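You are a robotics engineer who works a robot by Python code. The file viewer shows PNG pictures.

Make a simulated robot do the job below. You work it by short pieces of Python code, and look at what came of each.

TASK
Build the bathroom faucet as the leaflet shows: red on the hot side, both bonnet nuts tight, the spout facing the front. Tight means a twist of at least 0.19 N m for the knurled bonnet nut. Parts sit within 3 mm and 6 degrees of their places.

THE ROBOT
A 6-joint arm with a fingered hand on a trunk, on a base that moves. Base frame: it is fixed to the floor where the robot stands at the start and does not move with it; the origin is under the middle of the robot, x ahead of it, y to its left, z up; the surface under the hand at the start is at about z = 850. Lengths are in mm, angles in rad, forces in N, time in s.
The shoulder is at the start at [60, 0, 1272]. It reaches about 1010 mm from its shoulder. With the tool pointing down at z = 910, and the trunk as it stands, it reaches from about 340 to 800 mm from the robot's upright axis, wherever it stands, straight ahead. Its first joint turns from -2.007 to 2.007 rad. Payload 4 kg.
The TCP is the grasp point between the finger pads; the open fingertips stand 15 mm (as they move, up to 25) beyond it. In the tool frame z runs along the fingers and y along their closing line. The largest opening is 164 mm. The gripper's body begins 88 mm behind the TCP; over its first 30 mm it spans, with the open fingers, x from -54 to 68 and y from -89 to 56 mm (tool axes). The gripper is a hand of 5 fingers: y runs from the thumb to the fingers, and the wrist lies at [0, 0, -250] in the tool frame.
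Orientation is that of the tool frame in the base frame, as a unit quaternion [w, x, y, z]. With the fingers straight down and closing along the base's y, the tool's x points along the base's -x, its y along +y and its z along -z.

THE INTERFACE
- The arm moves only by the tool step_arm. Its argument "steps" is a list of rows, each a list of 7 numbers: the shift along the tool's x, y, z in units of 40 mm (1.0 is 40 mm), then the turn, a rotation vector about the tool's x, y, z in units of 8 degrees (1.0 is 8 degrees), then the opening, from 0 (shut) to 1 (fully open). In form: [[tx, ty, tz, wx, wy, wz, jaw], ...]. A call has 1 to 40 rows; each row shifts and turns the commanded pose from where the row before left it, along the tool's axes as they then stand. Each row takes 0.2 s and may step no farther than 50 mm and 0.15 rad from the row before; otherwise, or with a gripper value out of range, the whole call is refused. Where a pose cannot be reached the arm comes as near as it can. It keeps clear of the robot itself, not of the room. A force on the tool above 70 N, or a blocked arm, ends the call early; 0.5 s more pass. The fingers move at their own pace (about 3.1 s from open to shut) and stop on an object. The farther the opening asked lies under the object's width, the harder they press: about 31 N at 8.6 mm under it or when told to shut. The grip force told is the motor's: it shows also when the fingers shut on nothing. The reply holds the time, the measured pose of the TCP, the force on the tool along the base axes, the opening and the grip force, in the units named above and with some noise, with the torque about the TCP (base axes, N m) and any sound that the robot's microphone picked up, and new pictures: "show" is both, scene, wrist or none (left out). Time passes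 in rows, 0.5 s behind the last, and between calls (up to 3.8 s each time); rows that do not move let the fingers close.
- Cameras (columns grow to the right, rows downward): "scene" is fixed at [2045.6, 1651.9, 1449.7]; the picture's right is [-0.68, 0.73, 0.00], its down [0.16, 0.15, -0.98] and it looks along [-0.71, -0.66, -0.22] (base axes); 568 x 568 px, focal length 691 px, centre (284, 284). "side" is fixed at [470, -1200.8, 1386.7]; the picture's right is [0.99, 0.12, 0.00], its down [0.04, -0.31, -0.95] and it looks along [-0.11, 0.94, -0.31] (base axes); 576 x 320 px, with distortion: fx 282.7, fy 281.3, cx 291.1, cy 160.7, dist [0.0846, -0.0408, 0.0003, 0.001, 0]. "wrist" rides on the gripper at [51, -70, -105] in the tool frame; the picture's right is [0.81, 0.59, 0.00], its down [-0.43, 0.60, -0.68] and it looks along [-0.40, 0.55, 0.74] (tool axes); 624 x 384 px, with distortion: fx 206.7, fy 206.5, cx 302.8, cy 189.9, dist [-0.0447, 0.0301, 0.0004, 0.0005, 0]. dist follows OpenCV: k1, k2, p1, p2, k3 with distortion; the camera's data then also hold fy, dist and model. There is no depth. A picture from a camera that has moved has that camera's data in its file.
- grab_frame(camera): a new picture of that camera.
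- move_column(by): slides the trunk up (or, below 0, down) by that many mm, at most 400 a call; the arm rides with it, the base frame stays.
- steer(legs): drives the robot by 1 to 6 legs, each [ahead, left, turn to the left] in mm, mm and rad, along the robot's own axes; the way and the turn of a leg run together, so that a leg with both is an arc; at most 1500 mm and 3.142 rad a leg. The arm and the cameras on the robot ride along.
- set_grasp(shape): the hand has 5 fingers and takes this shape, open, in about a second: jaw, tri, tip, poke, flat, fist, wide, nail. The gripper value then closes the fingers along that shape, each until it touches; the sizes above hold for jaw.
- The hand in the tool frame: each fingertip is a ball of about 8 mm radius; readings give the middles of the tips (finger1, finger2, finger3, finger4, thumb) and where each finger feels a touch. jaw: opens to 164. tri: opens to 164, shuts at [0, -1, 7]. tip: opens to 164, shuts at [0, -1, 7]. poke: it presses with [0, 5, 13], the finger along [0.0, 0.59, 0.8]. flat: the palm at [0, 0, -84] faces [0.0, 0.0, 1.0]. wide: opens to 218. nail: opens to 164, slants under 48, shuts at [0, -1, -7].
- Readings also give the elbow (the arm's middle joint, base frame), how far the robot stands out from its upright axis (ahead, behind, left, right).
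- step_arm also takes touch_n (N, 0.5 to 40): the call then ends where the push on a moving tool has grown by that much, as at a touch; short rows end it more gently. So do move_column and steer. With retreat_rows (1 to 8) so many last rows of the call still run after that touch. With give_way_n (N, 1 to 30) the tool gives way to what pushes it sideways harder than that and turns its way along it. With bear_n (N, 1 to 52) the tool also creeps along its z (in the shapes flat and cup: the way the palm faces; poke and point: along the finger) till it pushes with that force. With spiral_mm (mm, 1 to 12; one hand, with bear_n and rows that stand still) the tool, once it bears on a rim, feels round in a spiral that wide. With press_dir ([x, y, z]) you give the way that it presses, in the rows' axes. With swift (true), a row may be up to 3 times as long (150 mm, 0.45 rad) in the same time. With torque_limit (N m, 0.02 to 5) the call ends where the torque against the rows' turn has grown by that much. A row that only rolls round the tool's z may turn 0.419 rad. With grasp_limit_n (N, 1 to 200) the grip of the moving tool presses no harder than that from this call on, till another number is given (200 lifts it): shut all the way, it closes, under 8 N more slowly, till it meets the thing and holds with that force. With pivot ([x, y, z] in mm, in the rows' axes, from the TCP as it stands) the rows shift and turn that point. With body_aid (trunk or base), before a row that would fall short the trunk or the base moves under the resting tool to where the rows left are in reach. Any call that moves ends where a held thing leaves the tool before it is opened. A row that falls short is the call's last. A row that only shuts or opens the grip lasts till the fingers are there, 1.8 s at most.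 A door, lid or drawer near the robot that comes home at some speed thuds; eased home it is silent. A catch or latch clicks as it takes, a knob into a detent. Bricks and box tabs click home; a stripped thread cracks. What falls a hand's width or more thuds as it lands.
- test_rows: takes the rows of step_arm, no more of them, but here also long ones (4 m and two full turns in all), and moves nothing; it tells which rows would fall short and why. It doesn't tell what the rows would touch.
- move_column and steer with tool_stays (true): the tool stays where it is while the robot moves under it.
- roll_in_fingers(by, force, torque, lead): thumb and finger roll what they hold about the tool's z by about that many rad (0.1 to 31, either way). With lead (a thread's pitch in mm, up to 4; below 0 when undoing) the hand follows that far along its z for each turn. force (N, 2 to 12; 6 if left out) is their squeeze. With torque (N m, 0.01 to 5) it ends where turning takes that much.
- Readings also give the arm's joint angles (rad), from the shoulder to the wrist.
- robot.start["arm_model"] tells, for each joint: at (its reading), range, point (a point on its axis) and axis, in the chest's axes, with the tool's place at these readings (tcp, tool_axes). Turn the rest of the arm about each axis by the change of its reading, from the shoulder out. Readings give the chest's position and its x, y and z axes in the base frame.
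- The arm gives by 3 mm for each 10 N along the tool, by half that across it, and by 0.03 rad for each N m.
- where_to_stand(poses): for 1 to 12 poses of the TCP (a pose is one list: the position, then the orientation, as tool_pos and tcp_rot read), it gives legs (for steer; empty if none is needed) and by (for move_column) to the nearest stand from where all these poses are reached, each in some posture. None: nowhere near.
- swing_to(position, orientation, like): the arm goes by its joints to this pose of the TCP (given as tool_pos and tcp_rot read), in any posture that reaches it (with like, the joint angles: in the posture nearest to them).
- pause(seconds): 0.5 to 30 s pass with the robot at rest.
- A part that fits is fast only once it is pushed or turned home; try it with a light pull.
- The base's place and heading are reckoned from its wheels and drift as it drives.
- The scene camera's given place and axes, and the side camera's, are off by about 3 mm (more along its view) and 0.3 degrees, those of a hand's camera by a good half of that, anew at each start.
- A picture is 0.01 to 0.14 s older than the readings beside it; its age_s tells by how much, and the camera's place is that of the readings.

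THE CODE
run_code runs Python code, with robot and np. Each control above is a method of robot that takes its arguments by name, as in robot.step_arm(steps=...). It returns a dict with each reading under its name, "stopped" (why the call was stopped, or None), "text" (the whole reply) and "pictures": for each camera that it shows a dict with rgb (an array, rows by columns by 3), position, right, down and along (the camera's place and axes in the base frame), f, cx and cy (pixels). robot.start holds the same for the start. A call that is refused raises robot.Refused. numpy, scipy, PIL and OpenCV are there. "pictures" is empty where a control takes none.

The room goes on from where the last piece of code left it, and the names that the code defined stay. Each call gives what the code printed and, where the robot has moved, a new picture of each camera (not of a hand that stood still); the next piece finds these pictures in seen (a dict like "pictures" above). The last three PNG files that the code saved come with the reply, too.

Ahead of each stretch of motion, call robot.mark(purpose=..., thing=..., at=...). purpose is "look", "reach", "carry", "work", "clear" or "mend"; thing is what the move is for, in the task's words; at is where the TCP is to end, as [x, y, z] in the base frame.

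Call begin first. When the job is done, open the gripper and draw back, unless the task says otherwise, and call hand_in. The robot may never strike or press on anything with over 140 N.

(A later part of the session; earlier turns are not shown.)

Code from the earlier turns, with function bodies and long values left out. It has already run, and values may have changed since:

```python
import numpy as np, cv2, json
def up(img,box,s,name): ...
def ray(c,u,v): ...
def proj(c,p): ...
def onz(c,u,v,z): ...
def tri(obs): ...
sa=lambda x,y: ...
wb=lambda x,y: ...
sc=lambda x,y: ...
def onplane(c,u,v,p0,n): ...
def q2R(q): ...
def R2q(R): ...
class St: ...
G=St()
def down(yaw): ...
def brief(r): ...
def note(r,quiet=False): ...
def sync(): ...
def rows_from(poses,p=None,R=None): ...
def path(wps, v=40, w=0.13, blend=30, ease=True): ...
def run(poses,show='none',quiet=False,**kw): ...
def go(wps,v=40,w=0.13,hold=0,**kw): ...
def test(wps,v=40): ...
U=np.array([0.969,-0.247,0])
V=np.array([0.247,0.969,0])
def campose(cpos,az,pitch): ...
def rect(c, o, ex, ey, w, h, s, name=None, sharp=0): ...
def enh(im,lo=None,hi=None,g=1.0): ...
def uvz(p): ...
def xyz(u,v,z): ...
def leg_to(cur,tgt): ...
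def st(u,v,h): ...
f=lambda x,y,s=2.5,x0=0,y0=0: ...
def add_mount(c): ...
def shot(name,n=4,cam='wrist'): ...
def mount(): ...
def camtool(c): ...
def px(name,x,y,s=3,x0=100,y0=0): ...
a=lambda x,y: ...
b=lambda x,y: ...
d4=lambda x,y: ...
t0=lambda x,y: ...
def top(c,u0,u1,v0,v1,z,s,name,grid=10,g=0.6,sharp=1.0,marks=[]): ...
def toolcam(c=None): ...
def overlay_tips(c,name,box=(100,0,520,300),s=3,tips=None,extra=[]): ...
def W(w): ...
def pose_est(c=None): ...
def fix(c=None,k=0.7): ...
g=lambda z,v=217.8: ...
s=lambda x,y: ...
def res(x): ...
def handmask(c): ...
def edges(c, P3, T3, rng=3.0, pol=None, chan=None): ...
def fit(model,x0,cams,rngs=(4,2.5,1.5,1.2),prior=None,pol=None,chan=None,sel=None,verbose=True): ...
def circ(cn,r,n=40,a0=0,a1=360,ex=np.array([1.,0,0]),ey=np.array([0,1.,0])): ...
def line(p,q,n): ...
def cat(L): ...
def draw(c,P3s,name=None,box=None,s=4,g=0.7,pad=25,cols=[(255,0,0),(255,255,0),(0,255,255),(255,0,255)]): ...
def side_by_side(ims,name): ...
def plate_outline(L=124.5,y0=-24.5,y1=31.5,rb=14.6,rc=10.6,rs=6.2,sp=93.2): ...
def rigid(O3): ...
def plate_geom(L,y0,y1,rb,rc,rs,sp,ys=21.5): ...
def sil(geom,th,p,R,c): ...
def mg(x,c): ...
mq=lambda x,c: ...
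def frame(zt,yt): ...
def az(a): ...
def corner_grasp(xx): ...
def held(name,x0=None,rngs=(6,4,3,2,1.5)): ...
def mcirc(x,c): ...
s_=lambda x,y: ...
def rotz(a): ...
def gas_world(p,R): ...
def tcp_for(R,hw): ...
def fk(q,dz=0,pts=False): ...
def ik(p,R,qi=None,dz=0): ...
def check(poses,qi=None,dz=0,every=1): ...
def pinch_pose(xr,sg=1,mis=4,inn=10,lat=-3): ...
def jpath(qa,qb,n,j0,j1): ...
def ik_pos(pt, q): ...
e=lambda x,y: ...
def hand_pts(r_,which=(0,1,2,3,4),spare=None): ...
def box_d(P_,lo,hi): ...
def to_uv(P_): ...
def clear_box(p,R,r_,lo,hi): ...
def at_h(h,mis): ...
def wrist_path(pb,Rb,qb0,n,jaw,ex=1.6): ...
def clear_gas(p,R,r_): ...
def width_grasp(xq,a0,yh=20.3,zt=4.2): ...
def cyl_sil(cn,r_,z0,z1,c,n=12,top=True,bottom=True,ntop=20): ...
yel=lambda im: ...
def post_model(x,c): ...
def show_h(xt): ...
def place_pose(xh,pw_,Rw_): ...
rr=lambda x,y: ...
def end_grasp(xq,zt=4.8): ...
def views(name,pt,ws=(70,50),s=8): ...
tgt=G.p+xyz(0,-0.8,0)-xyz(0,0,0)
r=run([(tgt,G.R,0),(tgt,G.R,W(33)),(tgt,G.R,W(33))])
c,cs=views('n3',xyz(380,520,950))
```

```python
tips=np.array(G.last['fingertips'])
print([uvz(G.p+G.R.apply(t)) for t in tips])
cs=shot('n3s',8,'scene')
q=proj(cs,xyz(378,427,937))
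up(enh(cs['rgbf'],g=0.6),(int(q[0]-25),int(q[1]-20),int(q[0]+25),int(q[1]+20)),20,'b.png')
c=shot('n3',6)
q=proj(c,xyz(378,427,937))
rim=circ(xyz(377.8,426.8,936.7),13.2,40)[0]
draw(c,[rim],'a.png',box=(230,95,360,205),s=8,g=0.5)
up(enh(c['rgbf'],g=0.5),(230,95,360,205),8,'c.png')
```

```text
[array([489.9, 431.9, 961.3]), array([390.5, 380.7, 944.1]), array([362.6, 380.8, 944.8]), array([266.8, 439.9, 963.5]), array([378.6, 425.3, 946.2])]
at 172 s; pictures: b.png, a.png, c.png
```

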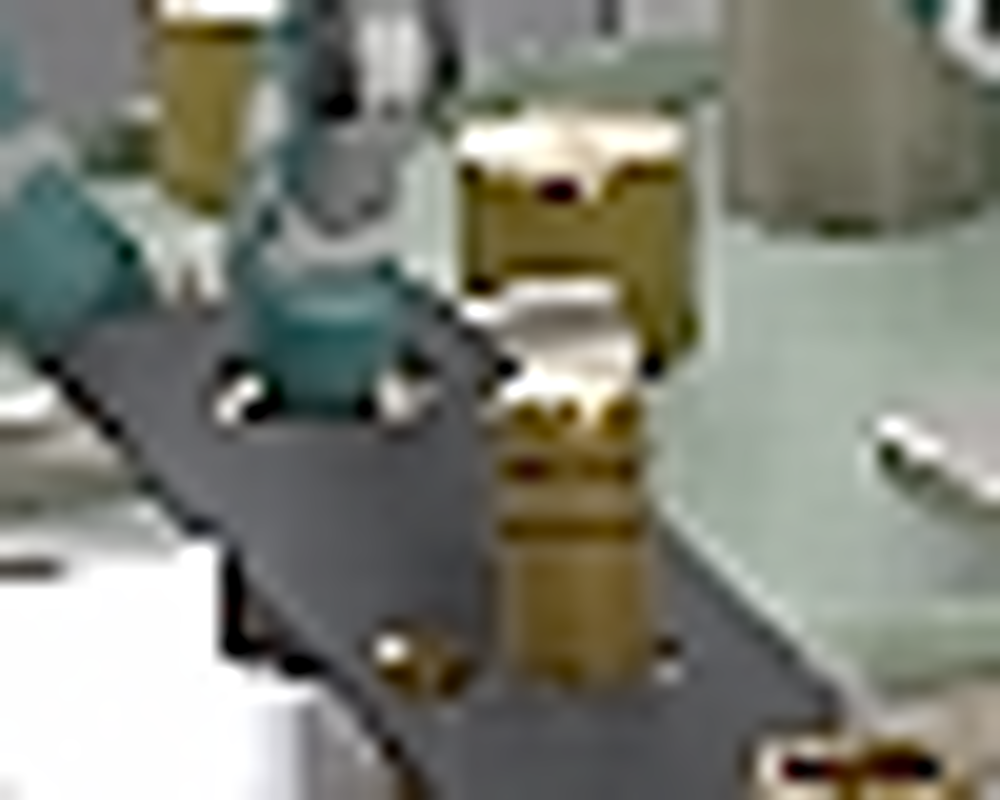

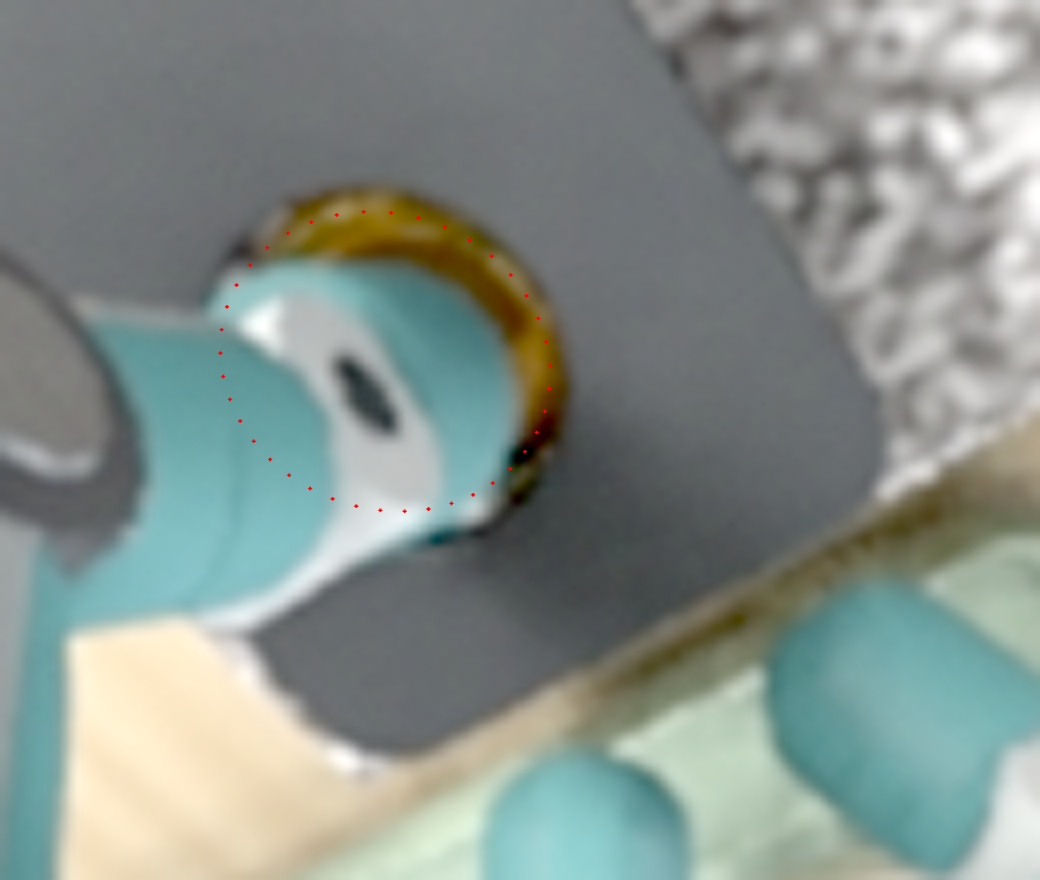

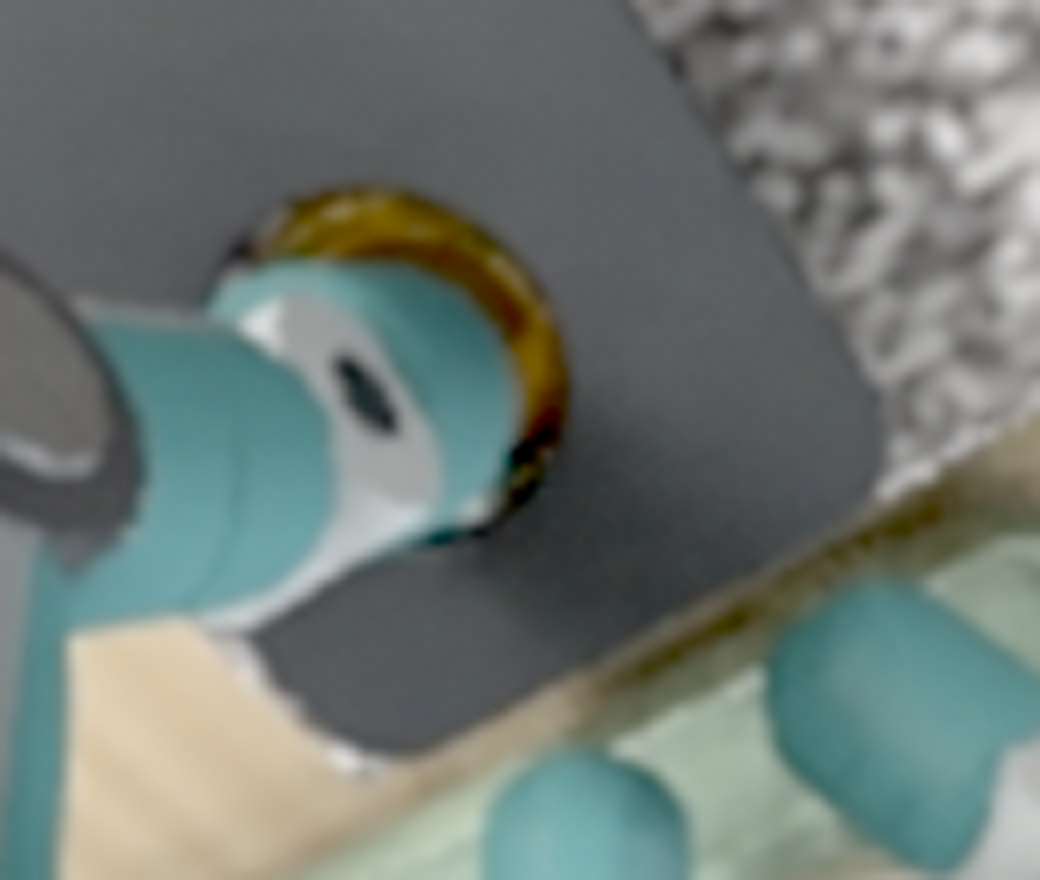

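```python
def duv(du,dv,dz=0): return du*U+dv*V+np.array([0,0,dz],float)
p0=G.p.copy()
tgt=p0+duv(-1,-9.5,-1.3)
robot.mark(purpose='work',thing='gasket',at=[float(x) for x in tgt])
r=go([(p0+duv(-1,-2,-1.3),G.R,G.j,2.5),(tgt,G.R,G.j,2.5)],touch_n=4)
c,cs=views('n4',xyz(380,520,950))
print(uvz(camtool(c)[0]),uvz(G.p))
```

```text
{'t': 174.0, 'stopped': None, 'tool_pos': [924.6, 132.7, 949.6], 'wrist_force': [0.7, 2.4, -0.3], 'wrist_torque': [0.01, 0.0, 0.01], 'grip_width': 34.6, 'finger_force': 0.0}
   yaw/tilt [163.8  -0.3  -2.4] joints [0.461, 0.368, 0.0, 2.222, -0.066, 0.529, -1.97]
    touch : [None, None, None, None, [0.4, -20.6, 10.1]]
    joints allow a turn about the tool's z of : [4.887, -1.047]
[375.8 392.  951. ] [376.3 390.5 950.4]
at 174 s; pictures: scene, wrist, side, a.png, b.png
```

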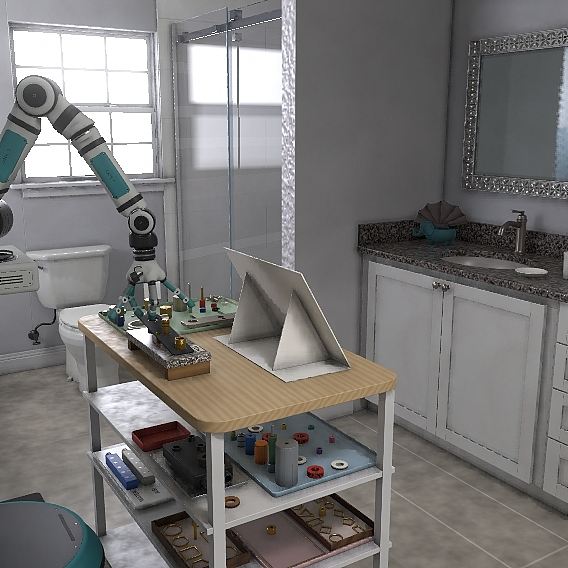

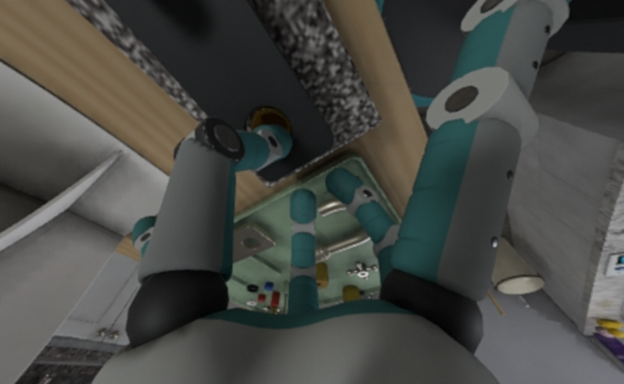

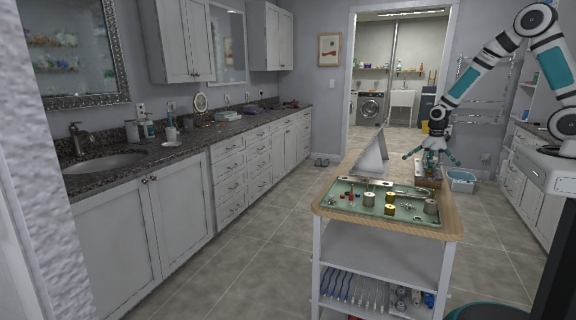

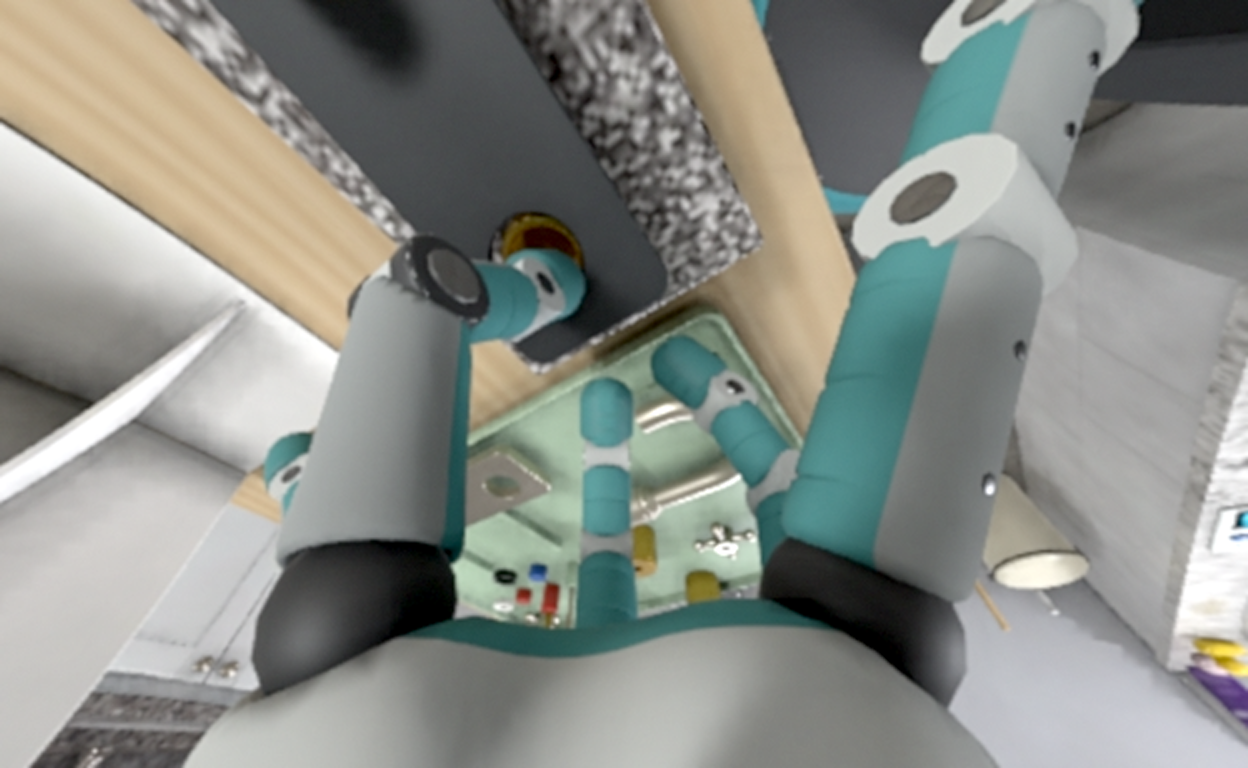

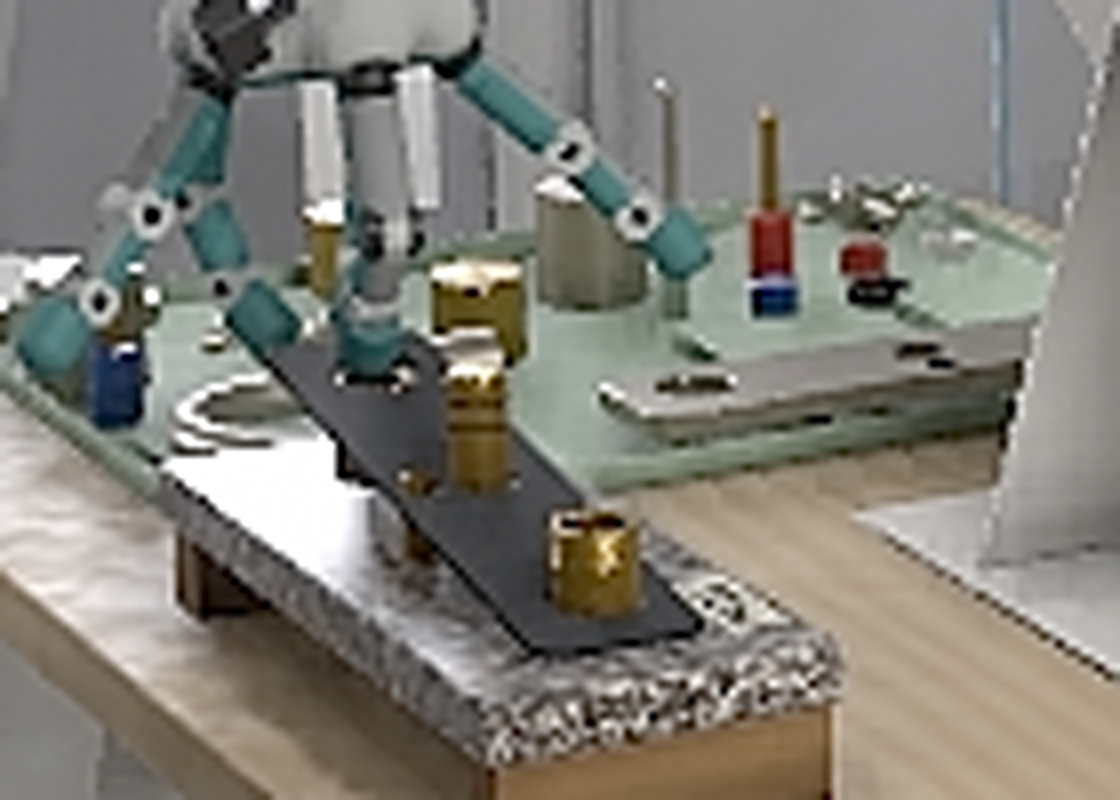

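```python
p0=G.p.copy()
# thumb now commanded at v~415.8, z~944.9
tgt=p0+duv(-0.3,-13,-6)
robot.mark(purpose='work',thing='gasket',at=[float(x) for x in tgt])
r=go([(p0+duv(0,0,6),G.R,G.j,4),(p0+duv(0,-10.5,7),G.R,G.j,5)])
c,cs=views('n5',xyz(380,520,950))
print(uvz(camtool(c)[0]),uvz(G.p))
```

```text
{'t': 175.3, 'stopped': None, 'tool_pos': [920.5, 122.5, 958.9], 'wrist_force': [-0.1, 0.8, 0.3], 'wrist_torque': [-0.01, 0.01, -0.01], 'grip_width': 32.9, 'finger_force': 0.1}
   yaw/tilt [163.8  -0.2  -2.3] joints [0.438, 0.344, 0.0, 2.236, -0.066, 0.543, -1.95]
    joints allow a turn about the tool's z of : [4.887, -1.047]
[376.5 380.9 958.2] [376.3 380.  957.4]
at 175 s; pictures: scene, wrist, side, a.png, b.png
```

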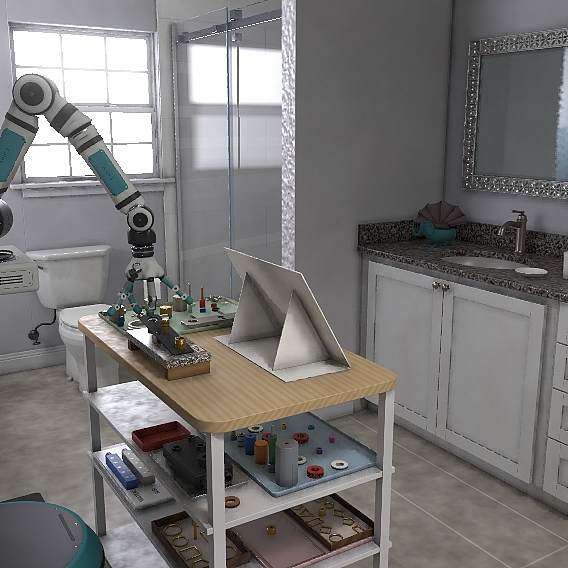

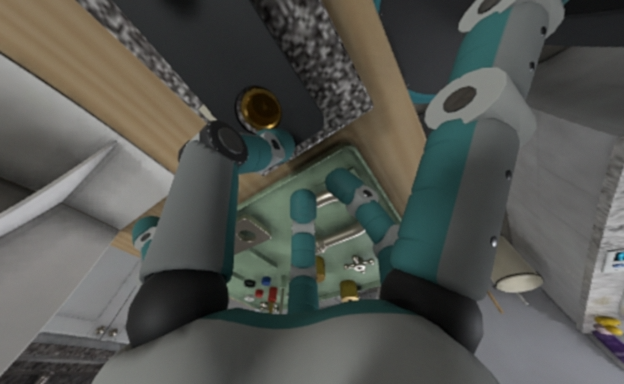

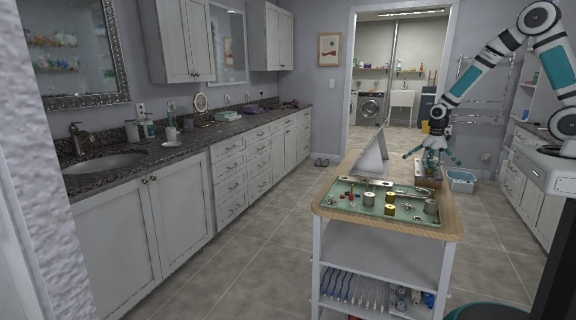

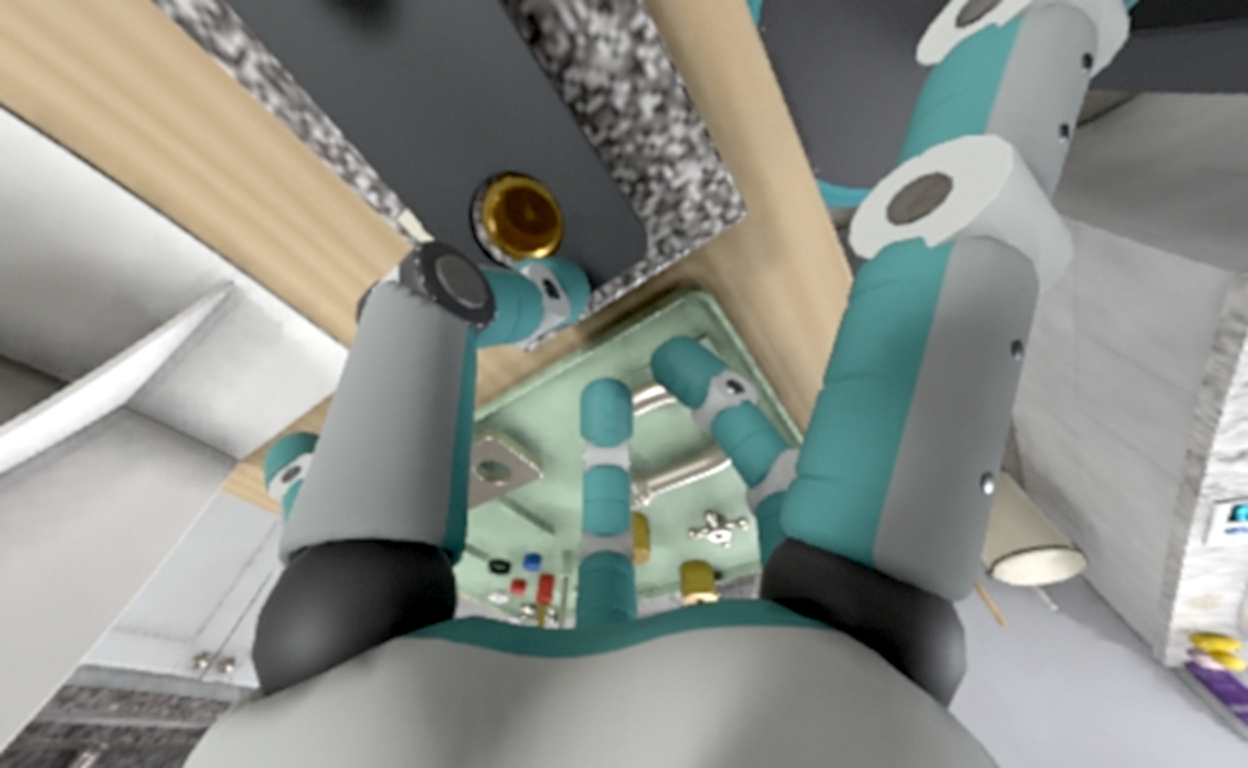

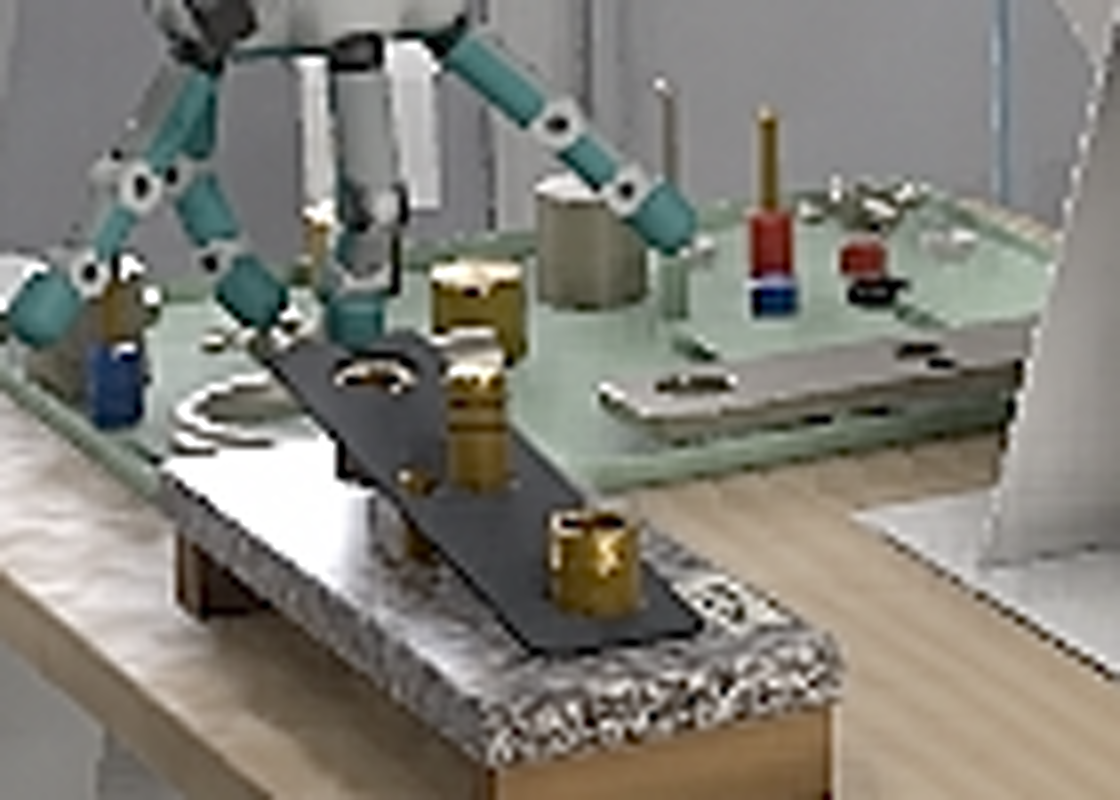

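```python
c=shot('n5',8)
q=proj(c,xyz(378,427,937)); print(q)
bx=(int(q[0]-40),int(q[1]-40),int(q[0]+40),int(q[1]+40))
up(enh(c['rgbf'],g=0.5),bx,12,'c.png')
top(c,345,412,390,460,937,14,'a.png',g=0.5,marks=[(377.8,426.8,13.2)])
print(uvz(camtool(c)[0]), uvz(c['position']))
```

```text
[259.0611697  109.61862987]
[376.5 380.9 958.2] [ 430.3  444.5 1065.5]
at 175 s; pictures: c.png, a.png
```

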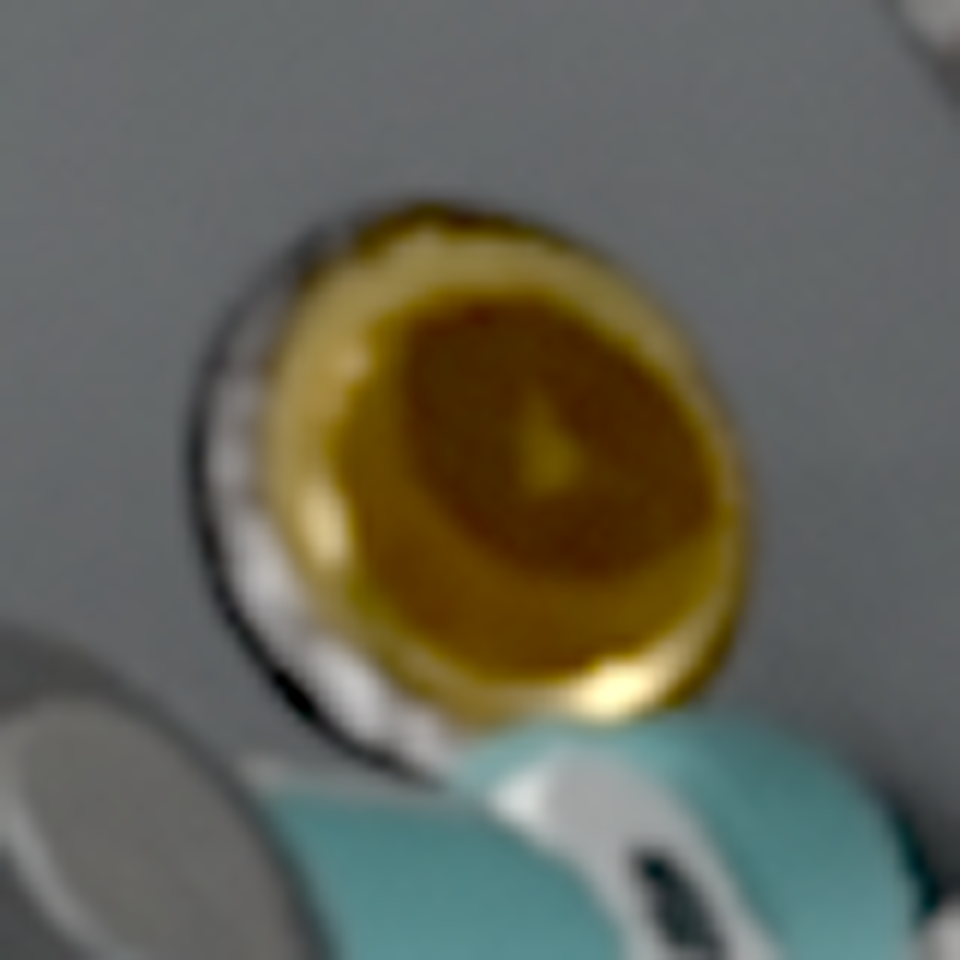

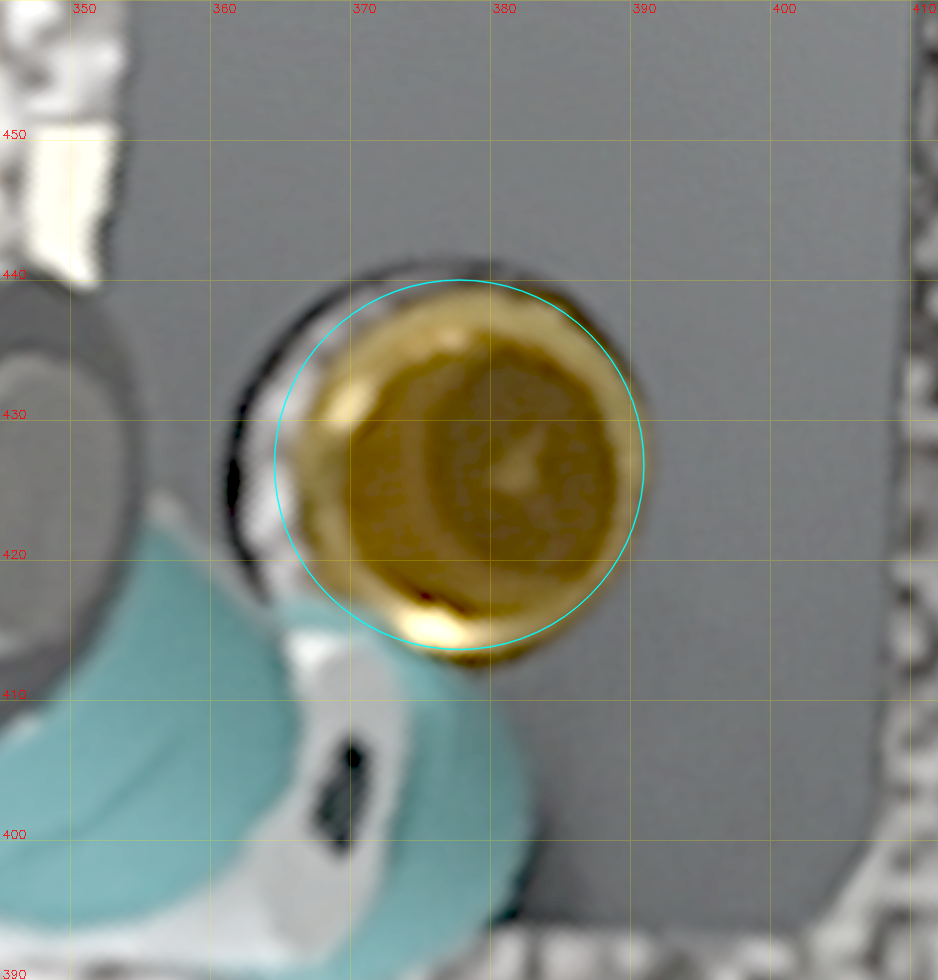

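```python
p0=G.p.copy()
tgt=p0+duv(2.6,-2.5,-13)
robot.mark(purpose='work',thing='gasket',at=[float(x) for x in tgt])
r=go([(p0+duv(0.4,-1.5,-3.5),G.R,G.j,3),(p0+duv(2.4,-2.2,-7),G.R,G.j,2),(tgt,G.R,G.j,3)],touch_n=7)
c,cs=views('n6',xyz(380,520,950))
print(uvz(camtool(c)[0]),uvz(G.p))
```

```text
{'t': 176.8, 'stopped': "stopped in row 5: the force on the tool changed by as much as was asked; the commanded pose now lies on the row's line, as far along as the tool got", 'tool_pos': [923.5, 121.7, 955.1], 'wrist_force': [0.4, -0.3, 1.9], 'wrist_torque': [0.07, 0.0, -0.03], 'grip_width': 32.1, 'finger_force': 0.0}
   yaw/tilt [163.8  -0.3  -2.4] joints [0.435, 0.346, 0.0, 2.241, -0.07, 0.531, -1.943]
    touch : [None, None, None, None, [-1.6, -26.4, 16.1]]
    joints allow a turn about the tool's z of : [4.887, -1.047]
    stopped in row 5 : the force on the tool changed by as much as was asked; the commanded pose now lies on the row's line, as far along as the tool got
[377.4 380.3 954.9] [377.9 381.9 955.1]
at 177 s; pictures: scene, wrist, side, a.png, b.png
```

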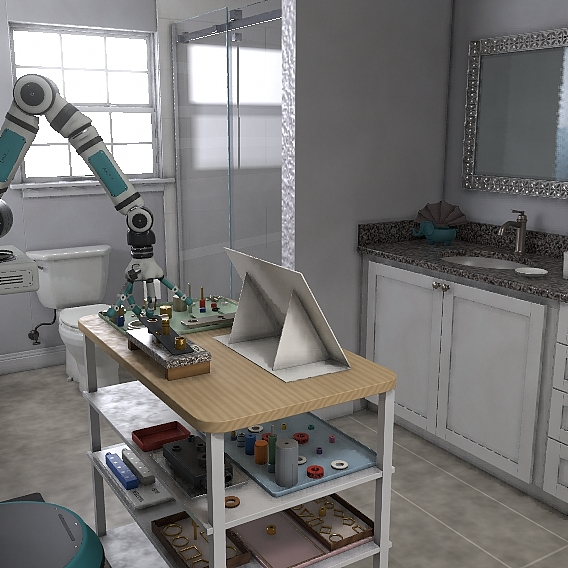

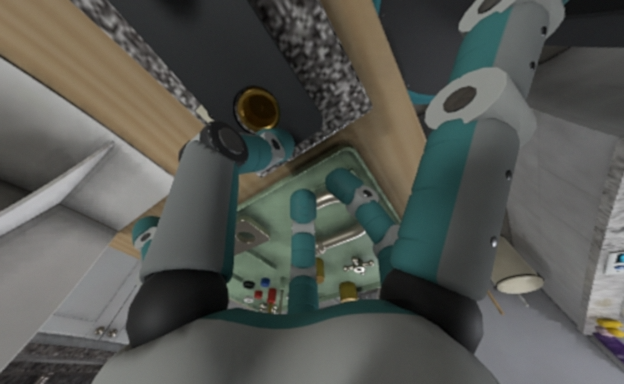

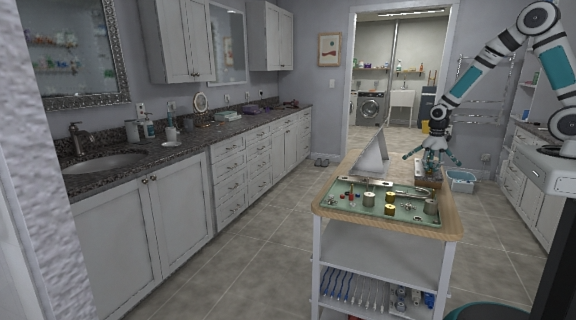

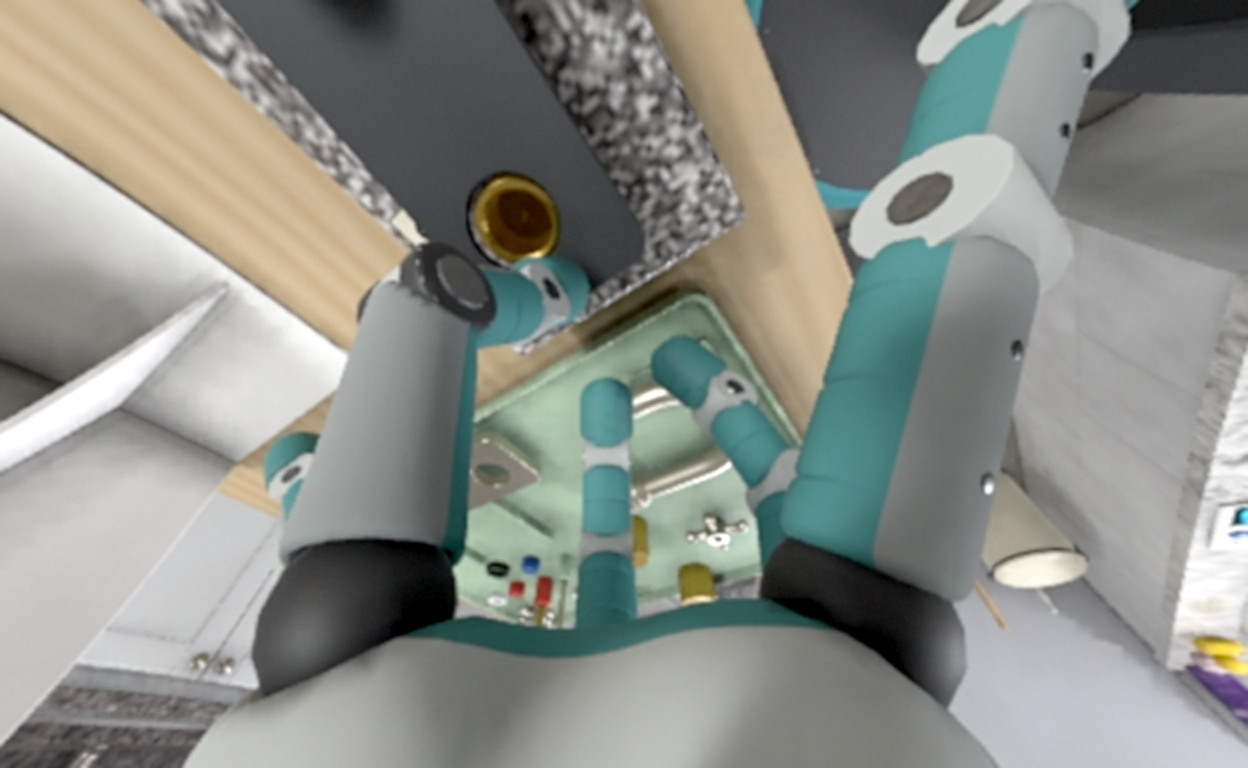

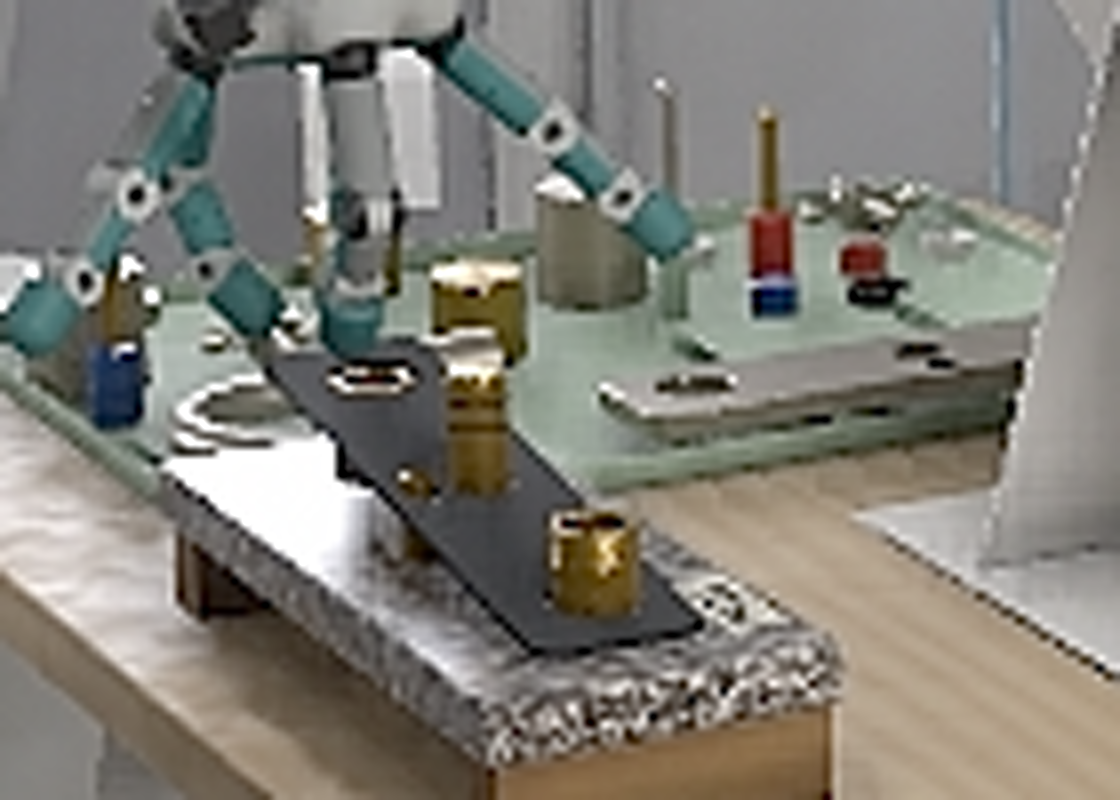

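```python
G.p=xyz(377.6,379.5,954.5)
p0=G.p.copy()
tgt=p0+duv(0.3,-1.5,-10)
robot.mark(purpose='work',thing='gasket',at=[float(x) for x in tgt])
r=go([(tgt,G.R,G.j,2.5)],touch_n=14)
c,cs=views('n7',xyz(380,520,950))
print(uvz(camtool(c)[0]),uvz(G.p))
```

```text
{'t': 178.5, 'stopped': "stopped in row 6: the force on the tool changed by as much as was asked; the commanded pose now lies on the row's line, as far along as the tool got", 'tool_pos': [923.9, 119.4, 955.3], 'wrist_force': [-0.6, 0.7, 3.9], 'wrist_torque': [0.1, -0.02, 0.04], 'grip_width': 34.1, 'finger_force': 0.1}
   yaw/tilt [164.   -0.4  -2.6] joints [0.431, 0.344, 0.0, 2.248, -0.079, 0.524, -1.934]
    touch : [None, None, None, None, [-2.2, -27.0, 15.4]]
    joints allow a turn about the tool's z of : [4.887, -1.047]
    stopped in row 6 : the force on the tool changed by as much as was asked; the commanded pose now lies on the row's line, as far along as the tool got
[377.9 378.7 954.4] [378.8 379.7 955.3]
at 178 s; pictures: scene, wrist, side, a.png, b.png
```

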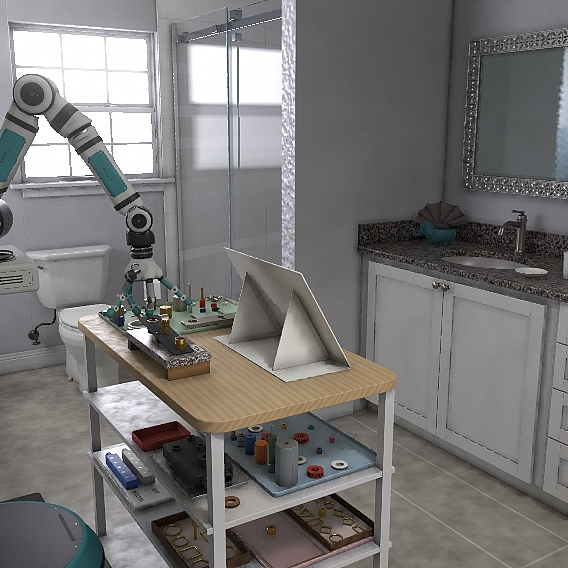

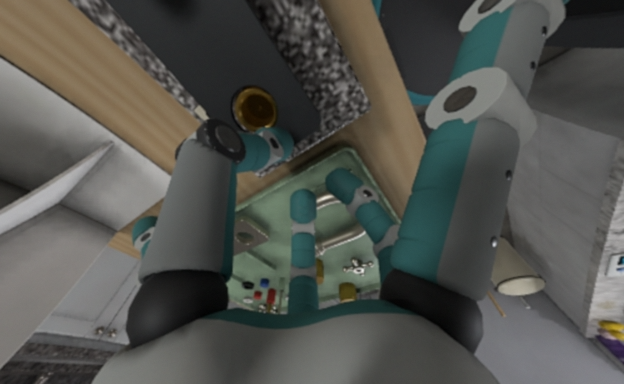

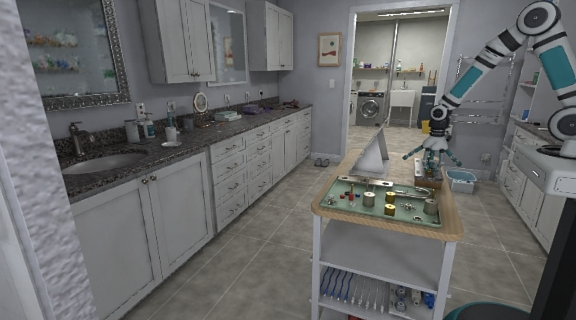

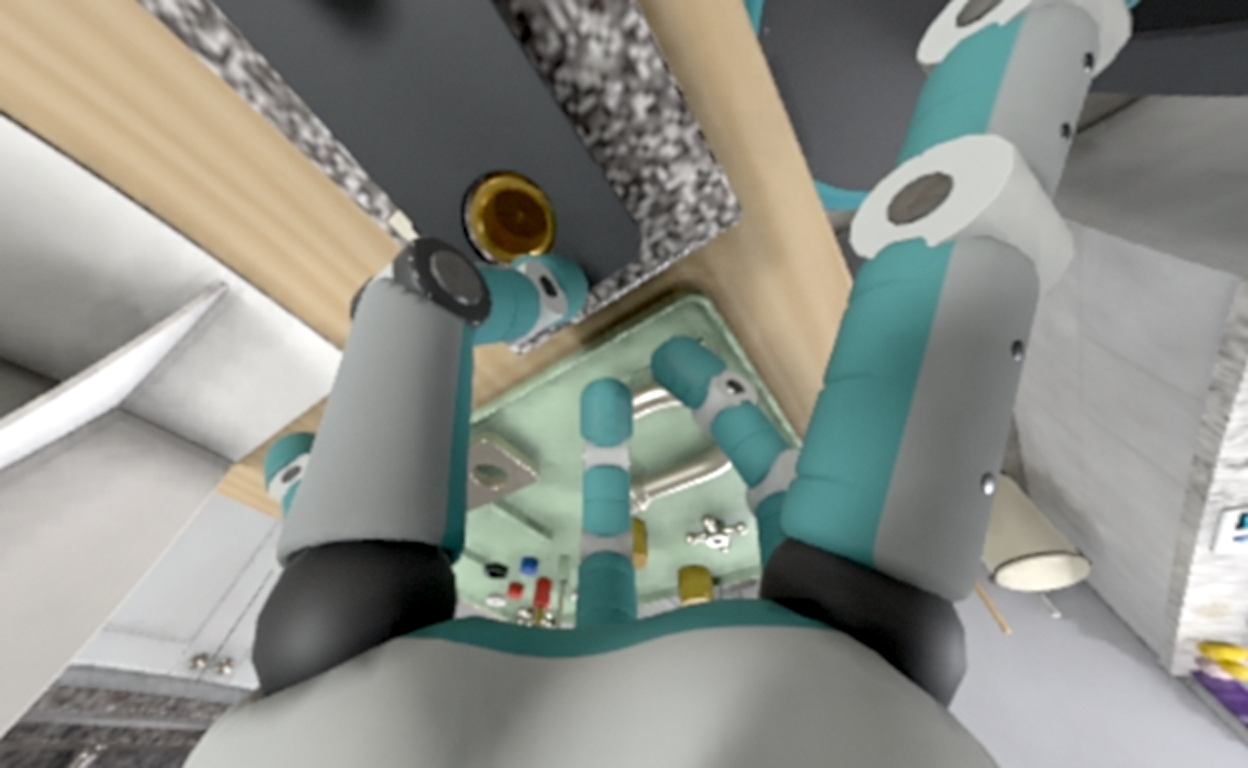

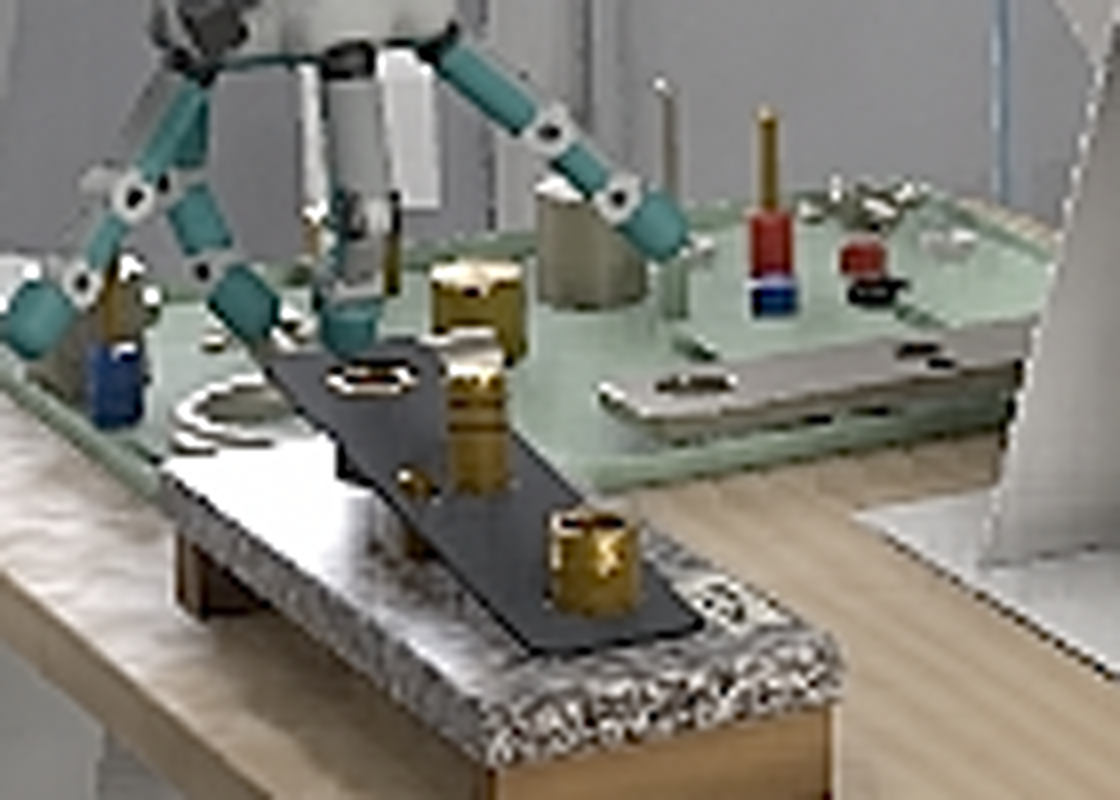

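```python
c=shot('n7',8)
q=proj(c,xyz(378,427,937)); print(q)
bx=(int(q[0]-40),int(q[1]-40),int(q[0]+40),int(q[1]+40))
up(enh(c['rgbf'],g=0.5),bx,12,'c.png')
top(c,345,412,390,460,937,14,'a.png',g=0.5,marks=[(378.5,426.3,13.0)])
cs=shot('n7s',12,'scene')
q=proj(cs,xyz(380,520,925))
up(enh(cs['rgbf'],g=0.6),(int(q[0]-35),int(q[1]-25),int(q[0]+35),int(q[1]+25)),16,'b.png')
print(uvz(camtool(c)[0]), uvz(c['position']))
print([uvz(camtool(c)[0]+camtool(c)[1].apply(t)) for t in c['tips']])
```

```text
[253.86823686 110.22918129]
[377.9 378.7 954.5] [ 431.9  441.5 1062.1]
[array([490.4, 411.3, 964.3]), array([391.2, 359.5, 946.8]), array([363.4, 359.5, 947.4]), array([266.4, 417.9, 967.3]), array([378.3, 403.9, 949.7])]
at 178 s; pictures: c.png, a.png, b.png
```

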